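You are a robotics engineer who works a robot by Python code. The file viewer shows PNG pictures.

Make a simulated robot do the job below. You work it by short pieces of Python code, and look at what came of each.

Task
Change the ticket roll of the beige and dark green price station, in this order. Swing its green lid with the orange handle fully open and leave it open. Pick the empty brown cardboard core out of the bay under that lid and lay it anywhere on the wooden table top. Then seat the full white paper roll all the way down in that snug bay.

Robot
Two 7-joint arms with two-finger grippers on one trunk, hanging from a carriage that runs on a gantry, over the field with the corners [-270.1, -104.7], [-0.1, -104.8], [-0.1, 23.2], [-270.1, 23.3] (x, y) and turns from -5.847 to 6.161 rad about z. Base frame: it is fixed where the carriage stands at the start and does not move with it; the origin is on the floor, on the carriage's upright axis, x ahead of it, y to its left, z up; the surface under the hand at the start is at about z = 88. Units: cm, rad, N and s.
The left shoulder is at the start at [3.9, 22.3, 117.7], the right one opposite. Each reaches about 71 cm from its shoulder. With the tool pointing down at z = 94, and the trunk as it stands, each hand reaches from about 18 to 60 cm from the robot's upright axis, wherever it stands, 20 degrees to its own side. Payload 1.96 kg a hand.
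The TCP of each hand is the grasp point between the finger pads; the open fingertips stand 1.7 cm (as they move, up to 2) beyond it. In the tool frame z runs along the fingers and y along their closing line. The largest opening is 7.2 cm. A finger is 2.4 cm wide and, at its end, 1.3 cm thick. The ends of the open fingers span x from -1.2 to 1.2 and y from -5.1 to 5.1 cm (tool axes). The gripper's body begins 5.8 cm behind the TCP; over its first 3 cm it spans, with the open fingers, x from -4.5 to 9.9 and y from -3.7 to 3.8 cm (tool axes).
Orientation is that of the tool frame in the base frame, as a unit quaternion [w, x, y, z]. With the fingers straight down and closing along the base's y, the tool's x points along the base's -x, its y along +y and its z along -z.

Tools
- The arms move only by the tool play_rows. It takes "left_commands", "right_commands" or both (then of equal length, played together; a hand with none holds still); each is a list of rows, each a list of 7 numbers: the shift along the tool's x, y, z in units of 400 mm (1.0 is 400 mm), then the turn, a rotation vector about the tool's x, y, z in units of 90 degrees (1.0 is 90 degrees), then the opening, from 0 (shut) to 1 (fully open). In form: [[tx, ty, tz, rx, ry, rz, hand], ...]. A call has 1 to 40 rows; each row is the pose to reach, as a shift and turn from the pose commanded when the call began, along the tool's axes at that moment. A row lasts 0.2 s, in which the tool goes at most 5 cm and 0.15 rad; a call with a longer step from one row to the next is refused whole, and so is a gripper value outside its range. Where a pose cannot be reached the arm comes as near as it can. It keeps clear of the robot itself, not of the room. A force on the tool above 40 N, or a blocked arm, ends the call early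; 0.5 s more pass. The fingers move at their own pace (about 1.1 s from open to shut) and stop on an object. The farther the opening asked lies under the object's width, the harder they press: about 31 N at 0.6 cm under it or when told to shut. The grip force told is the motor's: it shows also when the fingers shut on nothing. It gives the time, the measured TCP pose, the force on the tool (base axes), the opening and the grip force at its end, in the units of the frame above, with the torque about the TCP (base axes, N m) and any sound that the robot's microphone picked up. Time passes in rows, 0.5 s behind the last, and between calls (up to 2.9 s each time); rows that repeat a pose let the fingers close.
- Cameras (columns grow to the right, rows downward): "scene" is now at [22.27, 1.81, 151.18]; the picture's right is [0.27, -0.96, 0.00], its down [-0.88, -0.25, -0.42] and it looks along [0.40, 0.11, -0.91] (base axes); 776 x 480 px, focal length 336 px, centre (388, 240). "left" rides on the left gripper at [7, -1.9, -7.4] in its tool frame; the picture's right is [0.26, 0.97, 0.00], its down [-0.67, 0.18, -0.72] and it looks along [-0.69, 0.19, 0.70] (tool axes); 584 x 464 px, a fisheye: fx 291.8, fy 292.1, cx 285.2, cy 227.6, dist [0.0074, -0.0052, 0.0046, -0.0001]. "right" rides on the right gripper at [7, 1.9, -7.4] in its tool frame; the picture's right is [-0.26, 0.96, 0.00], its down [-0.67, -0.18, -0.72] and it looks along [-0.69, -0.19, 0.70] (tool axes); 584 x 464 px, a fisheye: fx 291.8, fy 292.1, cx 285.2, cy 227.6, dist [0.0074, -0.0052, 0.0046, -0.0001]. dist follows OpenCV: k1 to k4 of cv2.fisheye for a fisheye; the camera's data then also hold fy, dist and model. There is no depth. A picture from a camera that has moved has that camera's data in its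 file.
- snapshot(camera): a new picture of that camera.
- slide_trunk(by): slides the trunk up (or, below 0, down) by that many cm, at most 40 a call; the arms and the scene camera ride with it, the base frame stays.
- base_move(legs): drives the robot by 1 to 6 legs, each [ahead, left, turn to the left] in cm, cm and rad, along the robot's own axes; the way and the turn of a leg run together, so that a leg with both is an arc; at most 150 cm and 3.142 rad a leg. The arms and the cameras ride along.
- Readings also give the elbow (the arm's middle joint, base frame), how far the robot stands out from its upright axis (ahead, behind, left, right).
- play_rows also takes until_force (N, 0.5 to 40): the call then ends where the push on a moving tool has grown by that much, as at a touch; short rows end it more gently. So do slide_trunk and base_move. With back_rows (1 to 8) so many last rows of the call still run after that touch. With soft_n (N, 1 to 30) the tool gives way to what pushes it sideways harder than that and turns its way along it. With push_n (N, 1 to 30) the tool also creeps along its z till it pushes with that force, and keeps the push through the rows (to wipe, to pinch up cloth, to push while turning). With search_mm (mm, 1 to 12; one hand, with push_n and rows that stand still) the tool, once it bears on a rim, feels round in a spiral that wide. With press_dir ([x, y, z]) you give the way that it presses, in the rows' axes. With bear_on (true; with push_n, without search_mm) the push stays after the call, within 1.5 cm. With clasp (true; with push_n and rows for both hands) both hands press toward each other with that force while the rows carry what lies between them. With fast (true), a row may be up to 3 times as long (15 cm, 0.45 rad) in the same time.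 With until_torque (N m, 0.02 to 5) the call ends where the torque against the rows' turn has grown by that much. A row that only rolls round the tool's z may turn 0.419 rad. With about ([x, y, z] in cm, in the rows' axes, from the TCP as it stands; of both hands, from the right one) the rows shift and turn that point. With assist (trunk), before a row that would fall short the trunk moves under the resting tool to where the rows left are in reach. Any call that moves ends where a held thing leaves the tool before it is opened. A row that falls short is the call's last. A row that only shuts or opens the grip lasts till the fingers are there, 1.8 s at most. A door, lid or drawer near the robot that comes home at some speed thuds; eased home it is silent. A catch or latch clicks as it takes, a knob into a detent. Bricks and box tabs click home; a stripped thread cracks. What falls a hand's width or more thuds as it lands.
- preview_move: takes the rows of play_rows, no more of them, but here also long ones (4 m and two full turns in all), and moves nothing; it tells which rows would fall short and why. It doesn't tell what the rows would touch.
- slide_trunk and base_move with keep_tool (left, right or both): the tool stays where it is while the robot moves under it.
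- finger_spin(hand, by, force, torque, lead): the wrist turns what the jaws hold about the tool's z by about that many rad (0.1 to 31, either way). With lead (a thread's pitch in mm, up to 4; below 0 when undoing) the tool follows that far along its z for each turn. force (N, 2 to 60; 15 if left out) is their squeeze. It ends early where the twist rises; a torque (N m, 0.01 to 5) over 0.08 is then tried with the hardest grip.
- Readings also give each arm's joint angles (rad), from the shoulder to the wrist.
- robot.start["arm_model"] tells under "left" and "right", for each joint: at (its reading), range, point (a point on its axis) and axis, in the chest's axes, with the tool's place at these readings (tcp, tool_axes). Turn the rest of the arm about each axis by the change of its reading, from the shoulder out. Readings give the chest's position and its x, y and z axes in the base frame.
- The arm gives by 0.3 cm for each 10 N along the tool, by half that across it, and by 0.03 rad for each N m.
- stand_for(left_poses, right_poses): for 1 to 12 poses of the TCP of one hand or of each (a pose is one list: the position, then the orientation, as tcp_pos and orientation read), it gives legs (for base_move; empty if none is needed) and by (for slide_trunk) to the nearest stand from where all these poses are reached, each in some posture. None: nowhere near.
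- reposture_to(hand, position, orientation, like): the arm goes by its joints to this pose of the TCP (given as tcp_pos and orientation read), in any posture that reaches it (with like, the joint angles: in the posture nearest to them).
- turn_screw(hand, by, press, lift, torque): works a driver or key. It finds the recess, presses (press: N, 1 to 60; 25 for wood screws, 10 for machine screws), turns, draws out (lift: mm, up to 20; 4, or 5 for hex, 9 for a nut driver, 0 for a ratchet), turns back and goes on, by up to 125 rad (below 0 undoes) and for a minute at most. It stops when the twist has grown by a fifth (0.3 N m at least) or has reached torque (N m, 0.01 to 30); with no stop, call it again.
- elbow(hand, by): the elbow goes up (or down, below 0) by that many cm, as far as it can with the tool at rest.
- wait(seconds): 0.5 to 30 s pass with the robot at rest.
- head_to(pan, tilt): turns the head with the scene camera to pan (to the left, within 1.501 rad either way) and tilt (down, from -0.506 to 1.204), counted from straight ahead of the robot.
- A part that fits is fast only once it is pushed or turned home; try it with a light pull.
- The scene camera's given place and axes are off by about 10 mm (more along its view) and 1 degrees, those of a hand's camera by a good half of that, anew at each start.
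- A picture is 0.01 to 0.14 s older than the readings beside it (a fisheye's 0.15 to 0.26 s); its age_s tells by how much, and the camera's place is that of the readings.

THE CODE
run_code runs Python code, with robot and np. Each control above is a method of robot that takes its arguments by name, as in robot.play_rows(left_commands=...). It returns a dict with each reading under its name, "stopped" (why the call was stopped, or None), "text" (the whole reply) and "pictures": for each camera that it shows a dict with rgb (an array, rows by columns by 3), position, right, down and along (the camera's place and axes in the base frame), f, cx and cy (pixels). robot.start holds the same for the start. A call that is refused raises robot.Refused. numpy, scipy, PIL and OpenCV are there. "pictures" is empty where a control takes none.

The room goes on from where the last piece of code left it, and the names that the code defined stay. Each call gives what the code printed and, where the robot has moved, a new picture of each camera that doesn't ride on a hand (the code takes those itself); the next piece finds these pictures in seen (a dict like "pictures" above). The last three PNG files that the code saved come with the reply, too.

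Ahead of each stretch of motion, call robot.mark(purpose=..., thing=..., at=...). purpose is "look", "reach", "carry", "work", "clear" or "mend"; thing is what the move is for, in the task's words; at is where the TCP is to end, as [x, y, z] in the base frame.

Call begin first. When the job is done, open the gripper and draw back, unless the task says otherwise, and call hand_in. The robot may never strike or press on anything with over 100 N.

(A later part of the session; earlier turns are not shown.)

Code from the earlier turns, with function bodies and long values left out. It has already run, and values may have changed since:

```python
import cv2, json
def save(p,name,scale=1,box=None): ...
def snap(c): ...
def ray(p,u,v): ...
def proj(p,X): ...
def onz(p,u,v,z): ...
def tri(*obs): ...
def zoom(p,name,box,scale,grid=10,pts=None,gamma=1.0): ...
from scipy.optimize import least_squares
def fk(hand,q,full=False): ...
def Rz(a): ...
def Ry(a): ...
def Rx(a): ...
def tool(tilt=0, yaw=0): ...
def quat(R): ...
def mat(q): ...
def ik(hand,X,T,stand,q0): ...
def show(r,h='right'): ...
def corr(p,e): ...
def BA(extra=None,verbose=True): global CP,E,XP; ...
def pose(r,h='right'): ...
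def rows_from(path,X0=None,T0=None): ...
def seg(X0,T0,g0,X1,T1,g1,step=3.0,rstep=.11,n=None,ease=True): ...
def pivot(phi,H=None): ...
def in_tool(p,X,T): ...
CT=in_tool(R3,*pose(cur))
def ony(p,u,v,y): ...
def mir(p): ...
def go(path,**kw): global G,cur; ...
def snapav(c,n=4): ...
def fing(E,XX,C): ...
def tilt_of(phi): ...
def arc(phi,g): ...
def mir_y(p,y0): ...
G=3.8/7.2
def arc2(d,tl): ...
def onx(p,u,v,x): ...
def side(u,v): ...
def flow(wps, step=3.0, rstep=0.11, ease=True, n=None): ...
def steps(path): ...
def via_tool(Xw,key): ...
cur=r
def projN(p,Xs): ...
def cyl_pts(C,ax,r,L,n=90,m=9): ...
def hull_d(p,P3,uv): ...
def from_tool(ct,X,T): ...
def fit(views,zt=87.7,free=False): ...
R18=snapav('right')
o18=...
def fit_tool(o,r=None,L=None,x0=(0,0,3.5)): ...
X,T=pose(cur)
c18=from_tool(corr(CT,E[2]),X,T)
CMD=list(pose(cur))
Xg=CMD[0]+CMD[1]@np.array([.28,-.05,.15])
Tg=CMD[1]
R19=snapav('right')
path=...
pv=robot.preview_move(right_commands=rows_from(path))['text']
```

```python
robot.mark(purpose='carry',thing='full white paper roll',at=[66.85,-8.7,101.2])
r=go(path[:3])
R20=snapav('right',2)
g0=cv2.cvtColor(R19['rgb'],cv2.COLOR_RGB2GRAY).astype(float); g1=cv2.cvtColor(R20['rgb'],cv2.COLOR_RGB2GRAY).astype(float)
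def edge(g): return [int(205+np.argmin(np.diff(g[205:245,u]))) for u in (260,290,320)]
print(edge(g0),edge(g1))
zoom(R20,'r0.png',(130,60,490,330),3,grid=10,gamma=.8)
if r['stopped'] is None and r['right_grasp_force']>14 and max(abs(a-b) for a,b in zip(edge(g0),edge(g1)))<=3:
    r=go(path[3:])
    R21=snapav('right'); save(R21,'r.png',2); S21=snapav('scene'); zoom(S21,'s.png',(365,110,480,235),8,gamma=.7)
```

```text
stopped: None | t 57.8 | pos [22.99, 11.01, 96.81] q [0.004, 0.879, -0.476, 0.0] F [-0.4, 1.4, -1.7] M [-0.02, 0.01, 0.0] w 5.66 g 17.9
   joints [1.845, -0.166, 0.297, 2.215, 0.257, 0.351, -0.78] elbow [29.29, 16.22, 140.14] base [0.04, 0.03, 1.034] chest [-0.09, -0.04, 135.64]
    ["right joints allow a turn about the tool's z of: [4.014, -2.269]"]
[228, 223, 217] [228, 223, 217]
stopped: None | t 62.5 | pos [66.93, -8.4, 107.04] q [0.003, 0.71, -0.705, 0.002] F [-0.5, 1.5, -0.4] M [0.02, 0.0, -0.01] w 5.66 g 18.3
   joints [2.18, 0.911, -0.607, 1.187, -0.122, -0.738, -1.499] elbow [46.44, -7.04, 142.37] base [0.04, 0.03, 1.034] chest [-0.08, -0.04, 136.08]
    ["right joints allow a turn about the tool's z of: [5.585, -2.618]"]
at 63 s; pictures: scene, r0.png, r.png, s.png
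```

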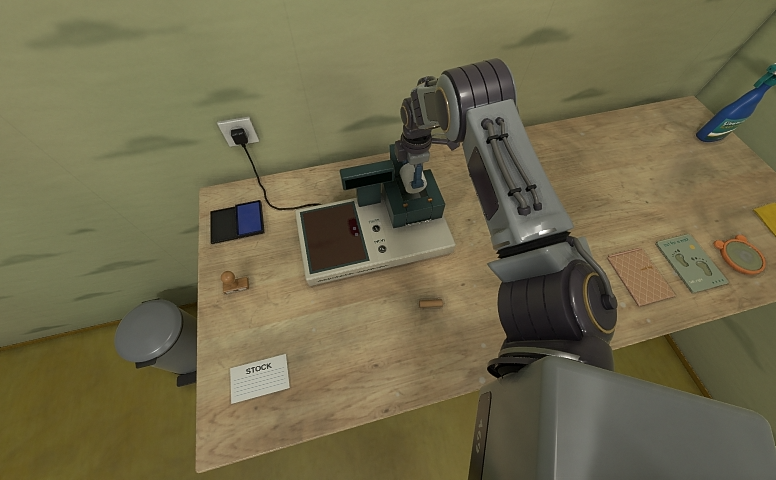

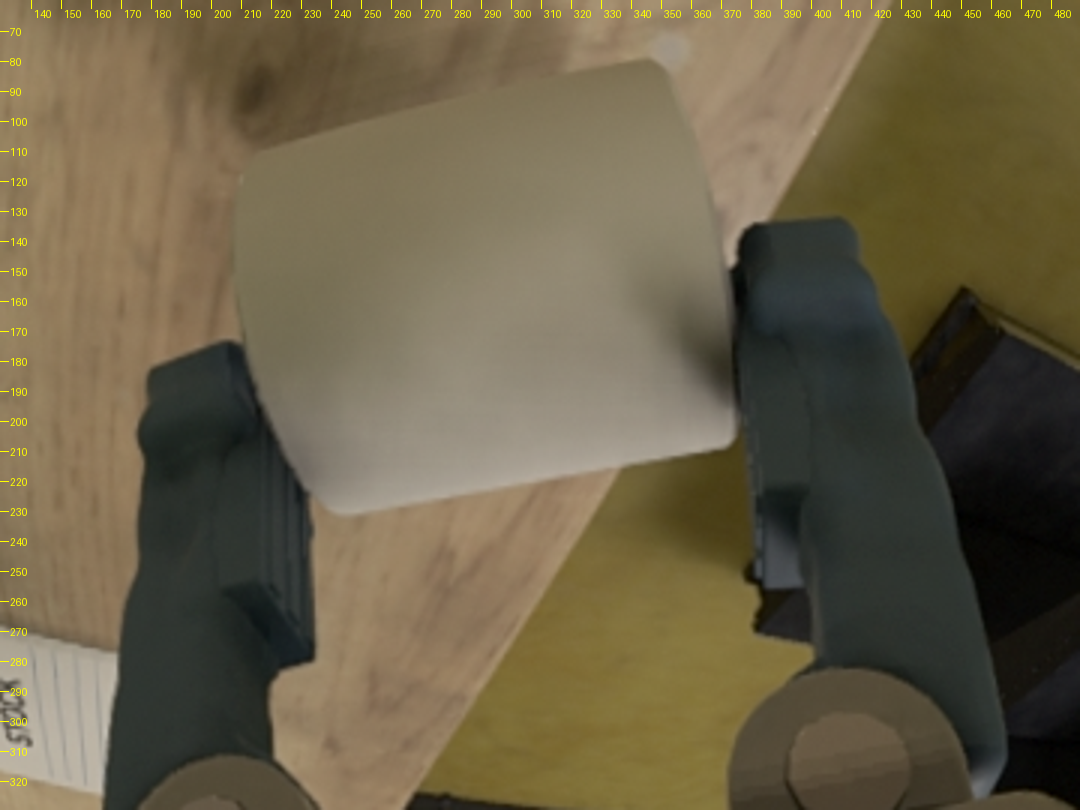

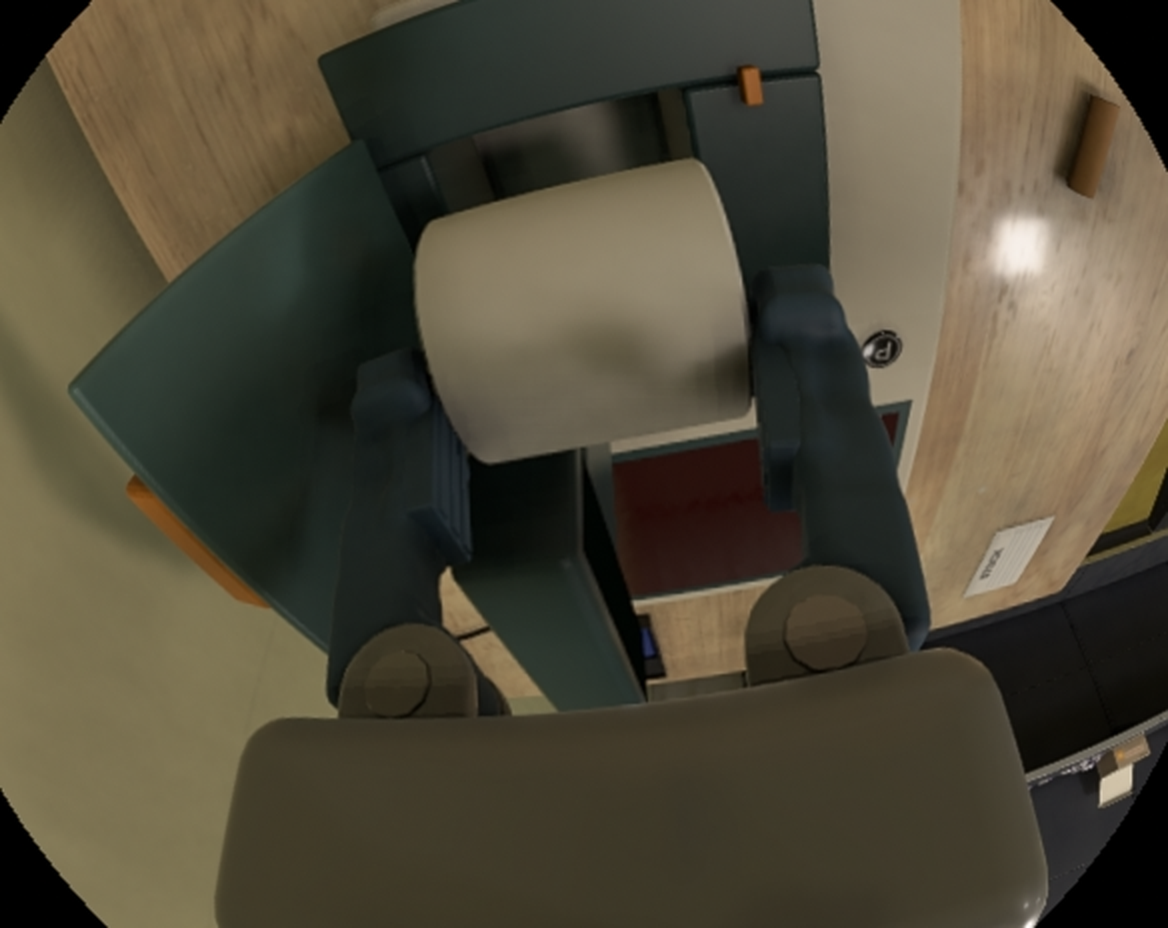

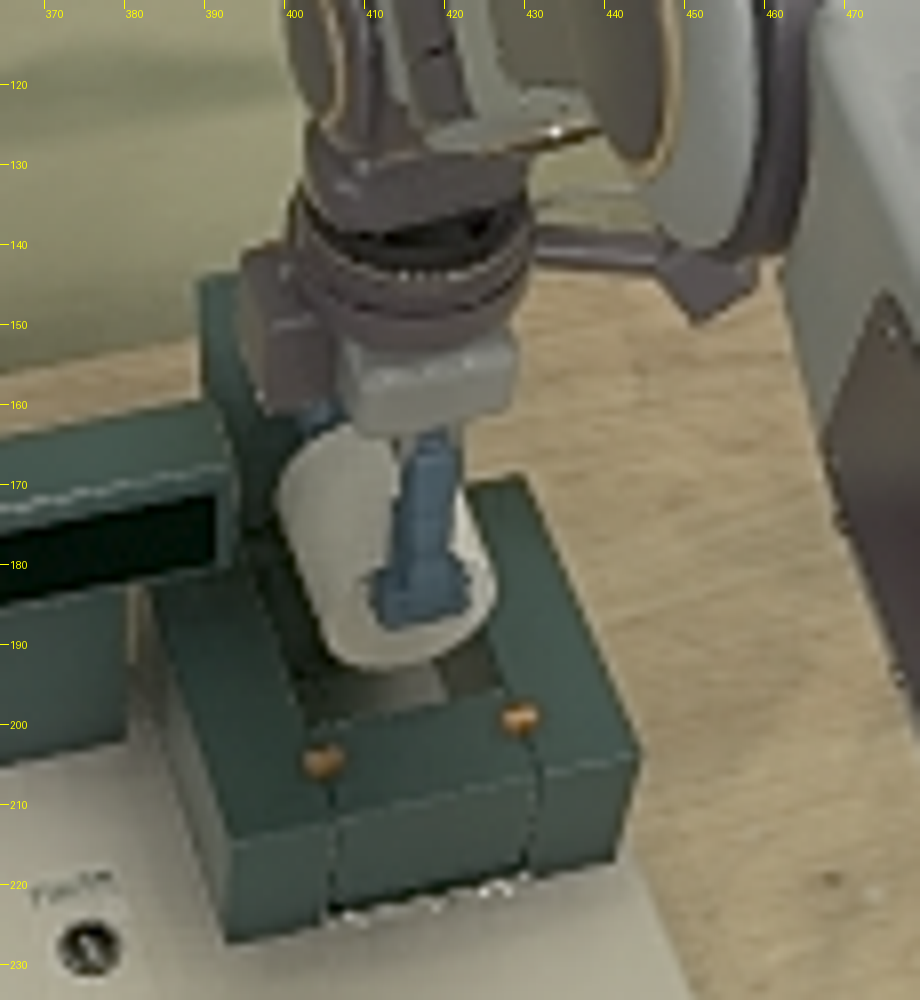

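```python
c21=corr(R21,E[2])
zoom(c21,'r.png',(145,0,435,245),5,gamma=.55,pts=[XP[n] for n in ('hBRt','bayFR','bayBR','catchR','seamR','hFRt')])
```

```text
at 63 s; pictures: r.png
```

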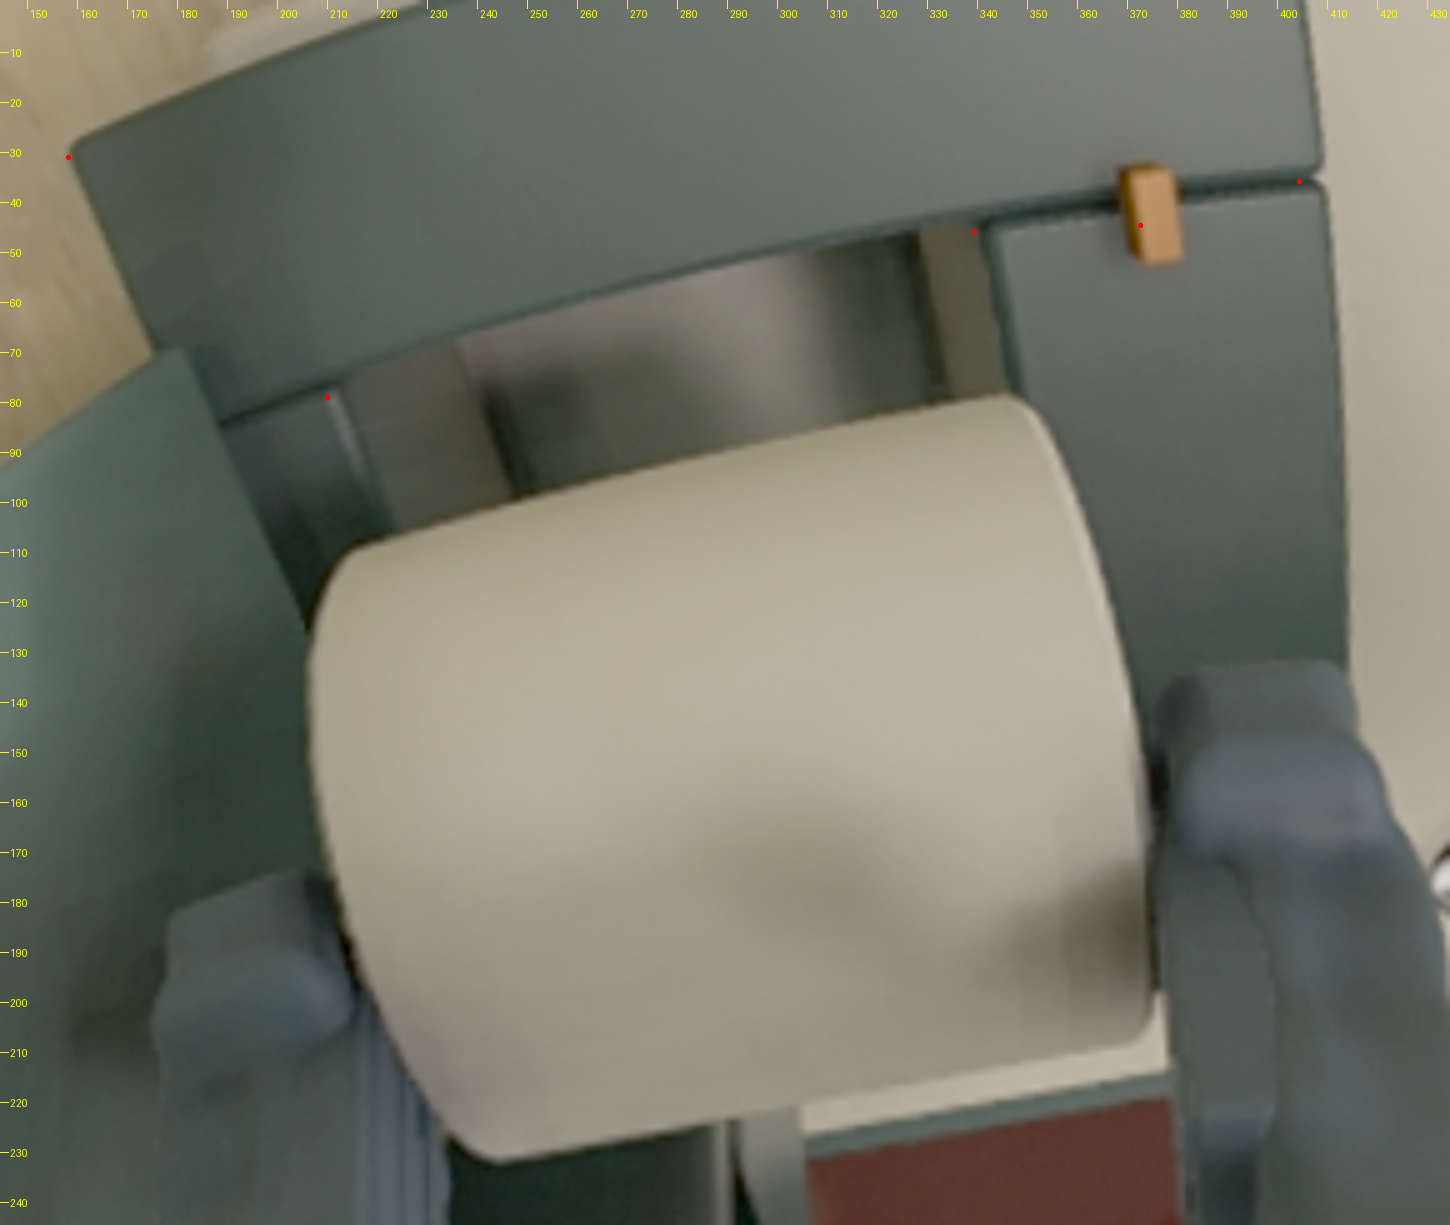

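```python
o21=[(214,110),(230,105),(260,96),(300,86),(330,80),(345,78),(352,83),(360,103),(367,130),(372.5,158),(375,185),(373.5,207),(350,212),(300,221),(260,229.5),(244,232.3),(234,227),(222,208),(212,178),(206.5,150),(207,126)]
ft=fit_tool(o21,L=5.66); print(ft)
X,T=pose(cur); ct=from_tool(corr(CT,E[2]),X,T)
print('roll centre',X+T@ft[0][:3])
for n,uv in {'bayFR':(341,44),'bayBR':(212,77),'hBRt':(158.3,28.5),'seamR':(407,35.5)}.items():
    print(n,onz(ct,*uv,99.05),XP[n])
print('lid bottom corner',ony(ct,180.5,68.5,-13.2),'lid top corner',ony(ct,34.5,193.5,-13.2))
print(X,CMD[0])
```

```text
(array([ 0.17, -0.04,  3.47, -0.01,  0.01,  2.86]), array([-0.43,  0.57]), np.float64(0.36342052170266953))
roll centre [ 66.96  -8.59 103.57]
bayFR [ 63.59 -12.04  99.05] [ 63.67 -12.05  99.18]
bayBR [ 70.55 -12.    99.05] [ 70.64 -12.02  99.19]
hBRt [ 72.31 -15.67  99.05] [ 72.35 -15.62  99.12]
seamR [ 60.   -12.06  99.05] [ 60.07 -12.14  99.06]
lid bottom corner [ 71.65 -13.2   99.99] lid top corner [ 74.   -13.2  109.21]
[ 66.93  -8.4  107.04] [ 66.85  -8.7  107.  ]
at 63 s; pictures: none, as the robot has not moved
```

```python
CMD=list(pose(cur)); XY=CMD[0][:2]+[-.12,-.1]; Tb=tool(0,90)
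path=[([*XY,z],Tb,G) for z in (106.5,105.7,104.8,103.9,103.1,102.4,101.9,101.55,101.3,101.1)]
robot.mark(purpose='carry',thing='full white paper roll',at=[float(XY[0]),float(XY[1]),101.1])
r=go(path,until_force=3)
R22=snapav('right'); save(R22,'r.png',2); S22=snapav('scene'); zoom(S22,'s.png',(365,130,465,235),9,gamma=.7)
```

```text
stopped: stopped in row 10 (right hand): the force on the tool changed by as much as was asked; the commanded pose now lies on the row's line, as far along as the tool got | t 65.9 | pos [66.78, -8.45, 101.49] q [0.001, -0.706, 0.708, 0.0] F [-0.1, 0.4, 0.1] M [0.0, 0.05, 0.0] w 5.66 g 18.1
   joints [1.901, 0.983, -0.393, 1.063, -0.148, -0.684, -1.468] elbow [47.16, -7.44, 138.15] base [0.04, 0.03, 1.034] chest [-0.07, -0.03, 136.07]
    ["right joints allow a turn about the tool's z of: [6.109, -2.793]", "stopped in row 10 (right hand): the force on the tool changed by as much as was asked; the commanded pose now lies on the row's line, as far along as the tool got"]
at 66 s; pictures: scene, r.png, s.png
```

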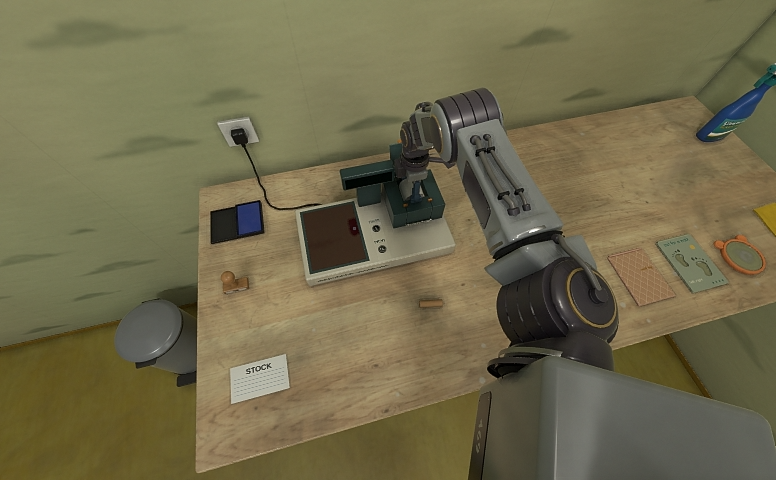

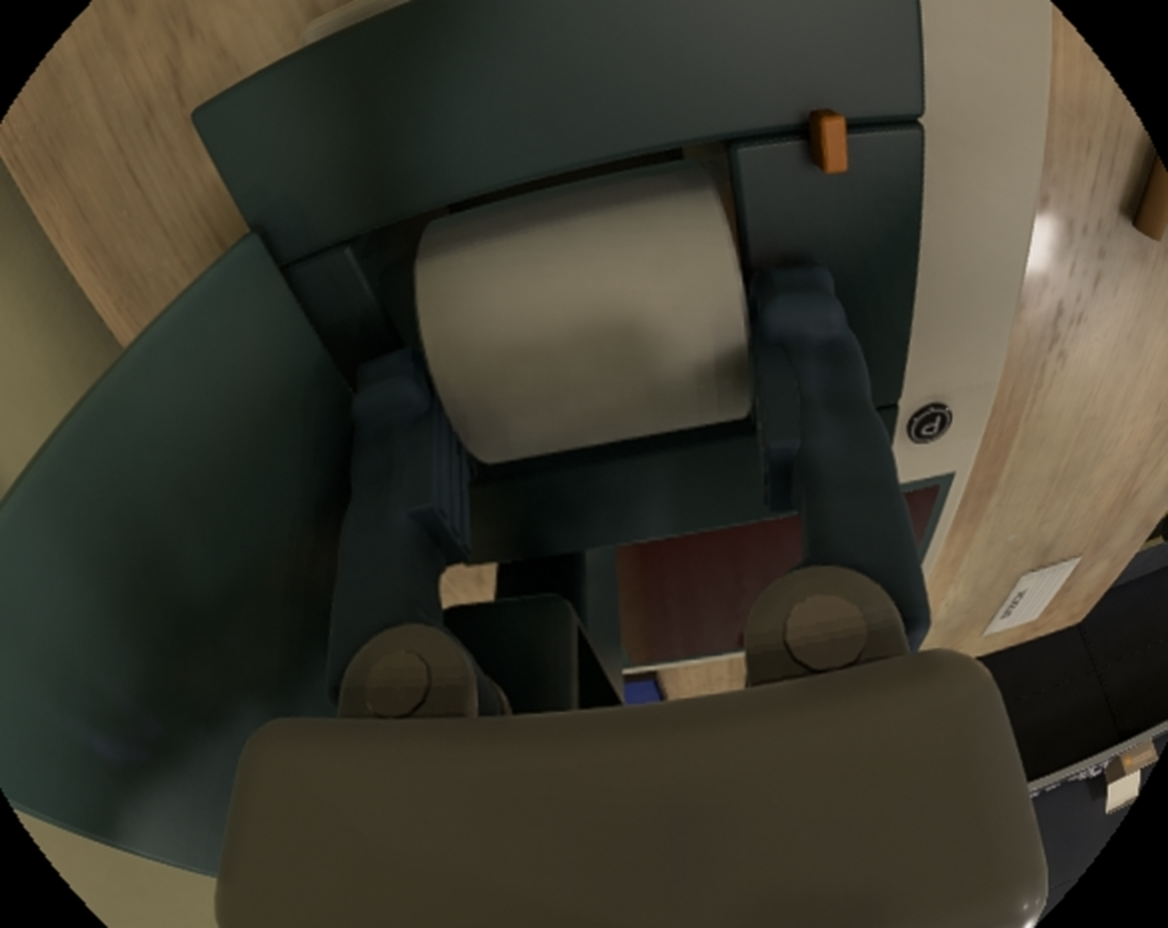

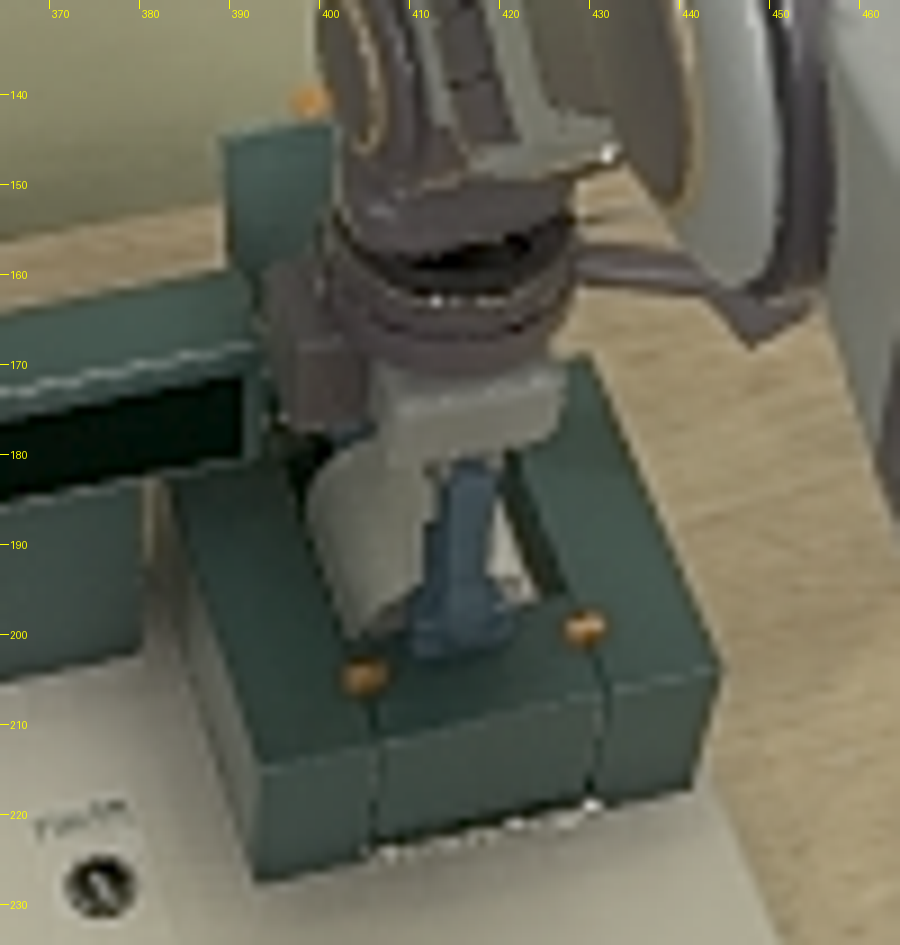

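```python
CMD=list(pose(cur))
robot.mark(purpose='clear',thing='full white paper roll',at=list(map(float,CMD[0])))
r=go([(CMD[0],CMD[1],g/7.2) for g in (5.6,5.95,6.3)])
R23=snapav('right'); zoom(R23,'r.png',(145,30,435,275),5,gamma=.55)
```

```text
stopped: None | t 67.2 | pos [66.78, -8.45, 101.49] q [0.001, -0.706, 0.708, 0.0] F [0.6, -0.5, 0.8] M [-0.02, 0.03, 0.01] w 6.34 g 0.0
   joints [1.901, 0.983, -0.393, 1.061, -0.148, -0.682, -1.468] elbow [47.16, -7.44, 138.15] base [0.04, 0.03, 1.034] chest [-0.07, -0.04, 136.08]
    ["right joints allow a turn about the tool's z of: [6.109, -2.793]"]
at 67 s; pictures: scene, r.png
```

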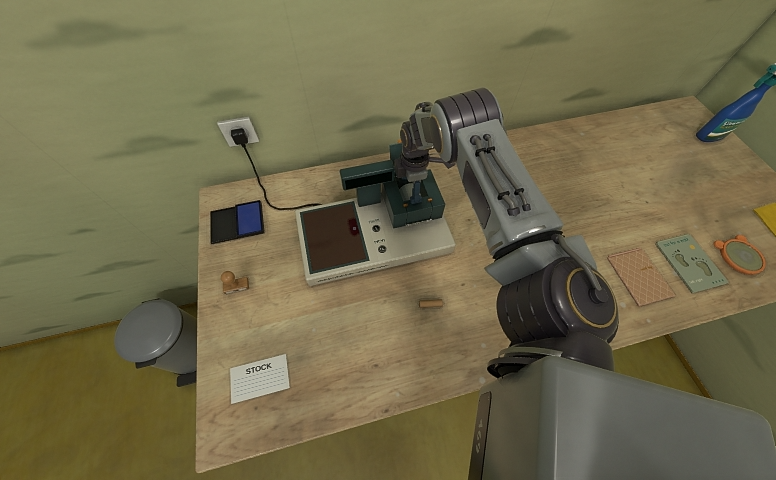

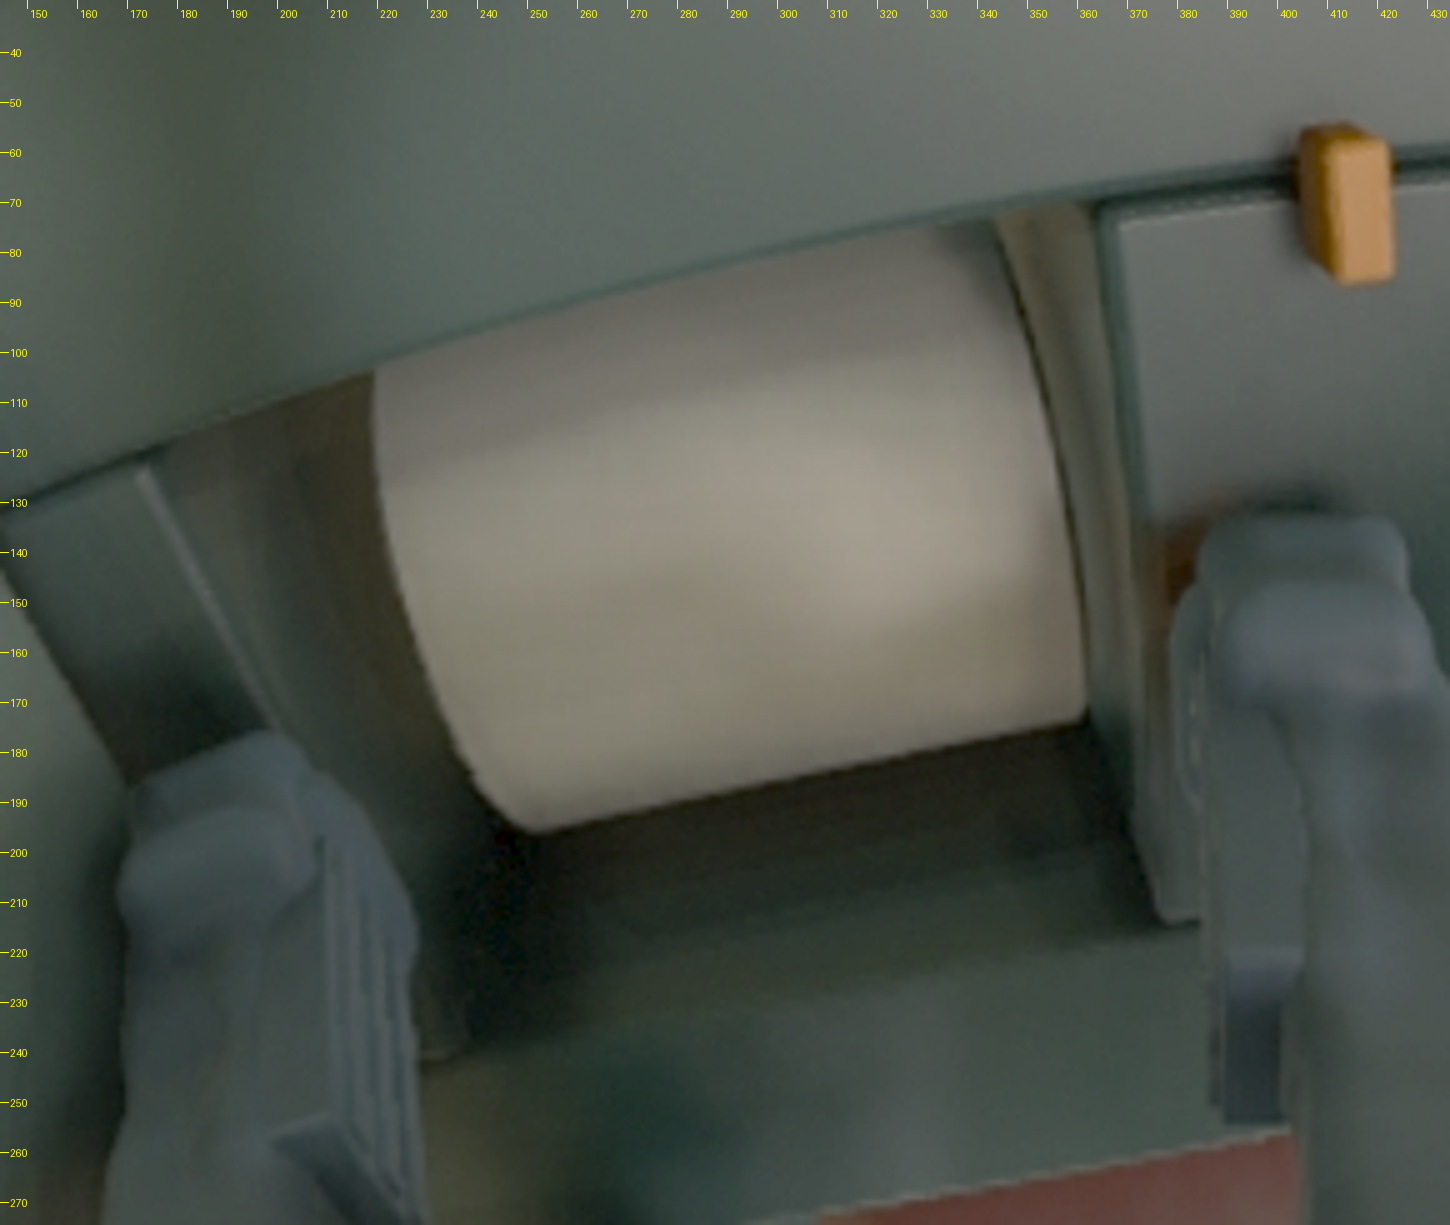

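```python
o23=[(219.5,105),(219.7,120),(223,143),(231,168),(240,186),(251,196.3),(280,190),(320,182),(358,174),(362,168),(361,150),(356,121),(349.5,95),(343.5,76)]
p=corr(CT,E[2]); X,T=pose(cur)
D=np.array([ray(p,*uv)[1] for uv in o23]); a=D.mean(0);a/=np.linalg.norm(a); b=np.cross(a,[0,0,1.]);b/=np.linalg.norm(b); e=np.cross(a,b)
q=dict(position=p['position'],right=b,down=e,along=a,f=292.,cx=0,cy=0); uv=projN(q,p['position']+D)
def f(x):
    ax=np.array([x[3],1,x[4]]);ax/=np.linalg.norm(ax); return hull_d(q,cyl_pts(x[:3],ax,2.85,5.66,m=2),uv)
s=least_squares(f,[.2,.01,5.6,.01,.01]); C=X+T@s.x[:3]
print('centre',C,'bottom',C[2]-2.85,'top',C[2]+2.85,'yaw/tilt',np.degrees(s.x[3:]),np.sqrt(np.mean(s.fun**2)))
path=flow([(CMD[0],0,90,G),(CMD[0]+[-.2,-.15,3],0,90,G),(CMD[0]+[-3,-1.5,9],0,86,.95),([55,-15,117],0,75,1)],step=3.0)
print(steps(path)); pv=robot.preview_move(right_commands=rows_from(path))['text']; print(pv)
```

```text
centre [66.82 -8.54 95.45] bottom 92.60027603827737 top 98.30027603827736 yaw/tilt [0.39 0.09] 0.18883410584241148
(np.float64(2.6051121001190696), np.float64(0.042925138454118175), 11)
every row is in reach
at 67 s; pictures: scene
```

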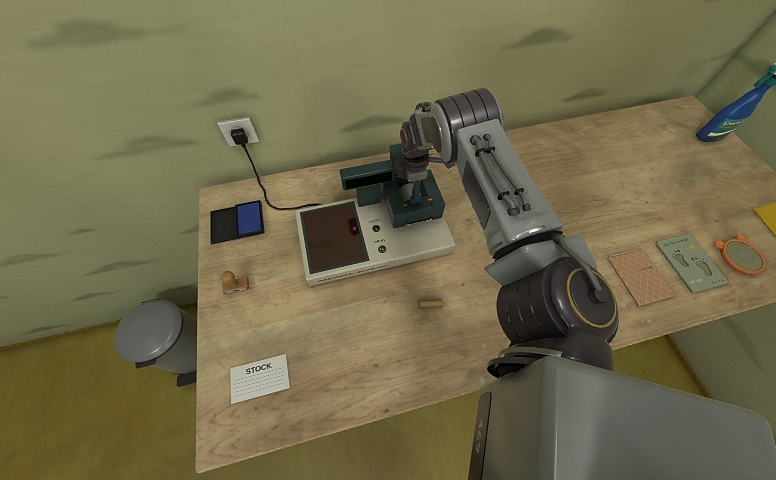

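```python
path=flow([(CMD[0],0,90,G),(CMD[0]+[-.2,-.15,3],0,90,G),(CMD[0]+[-2.5,-2,8.5],0,86,.95),([58,-19,115],0,75,1)],step=3.0)
pv=robot.preview_move(right_commands=rows_from(path))['text']; print(pv)
if 'every row' in pv:
    robot.mark(purpose='clear',thing='full white paper roll',at=[58,-19,115])
    r=go(path)
    R24=snapav('right'); save(R24,'r.png',2); S24=snapav('scene'); zoom(S24,'s.png',(285,120,475,325),5,grid=20,gamma=.8)
```

```text
every row is in reach
stopped: None | t 69.7 | pos [58.13, -19.12, 114.68] q [-0.001, -0.609, 0.793, -0.002] F [0.0, 0.4, -0.5] M [-0.02, -0.02, 0.0] w 6.99 g 0.1
   joints [2.684, 0.705, -1.312, 1.724, -0.344, -0.607, -1.438] elbow [41.72, -10.2, 151.55] base [0.04, 0.03, 1.034] chest [-0.07, -0.03, 136.05]
    ["right joints allow a turn about the tool's z of: [4.538, -2.094]"]
at 70 s; pictures: scene, r.png, s.png
```

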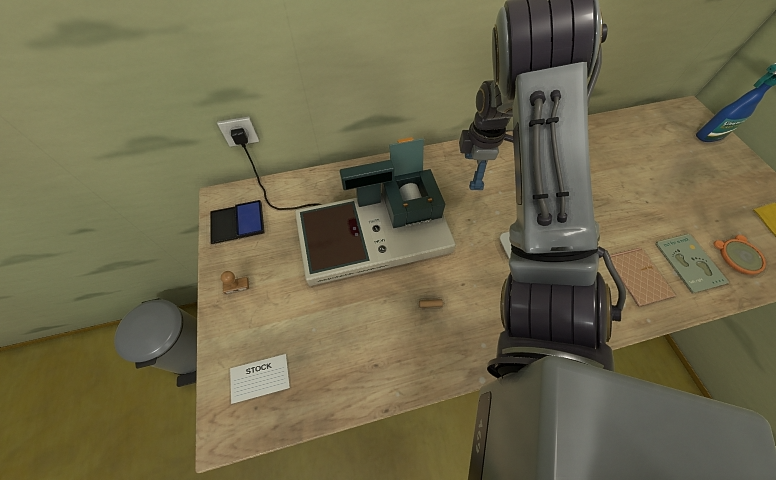

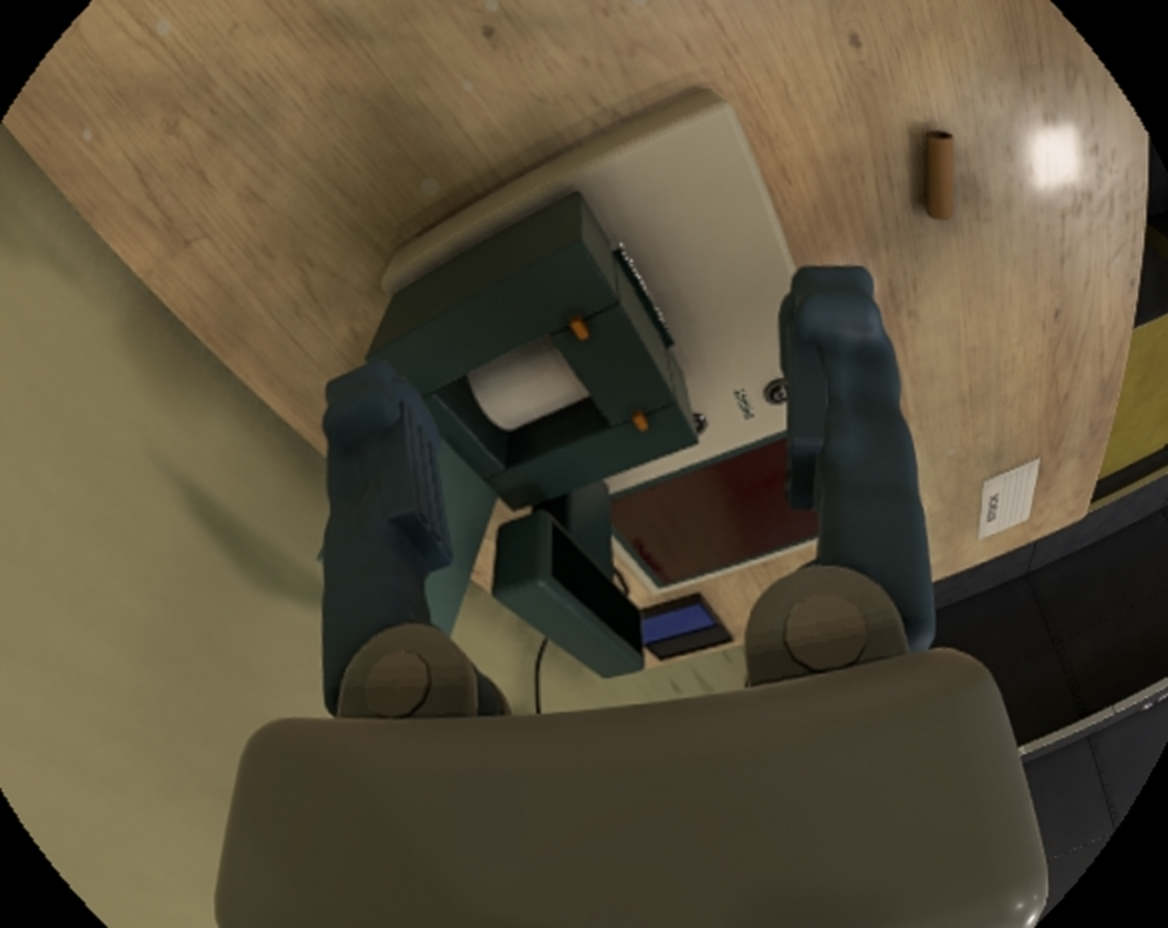

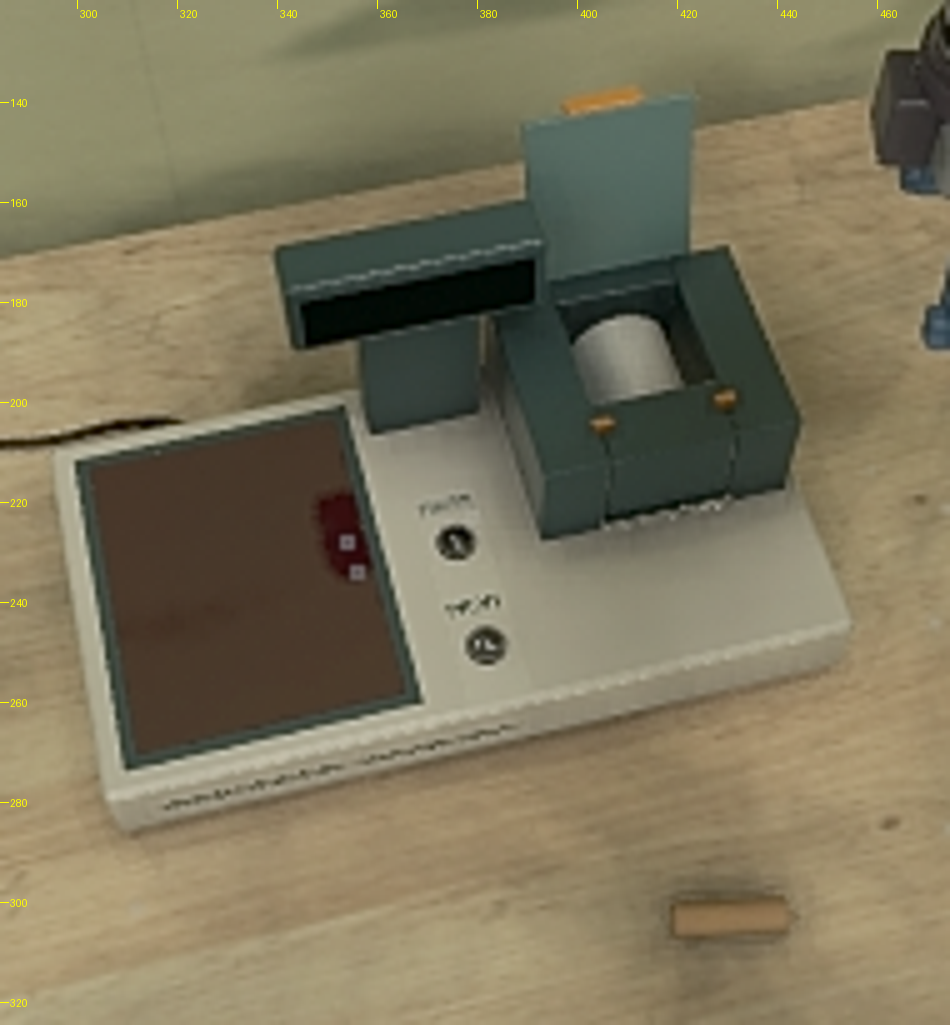

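Request:
hand_in()

```text
Handed in.
```

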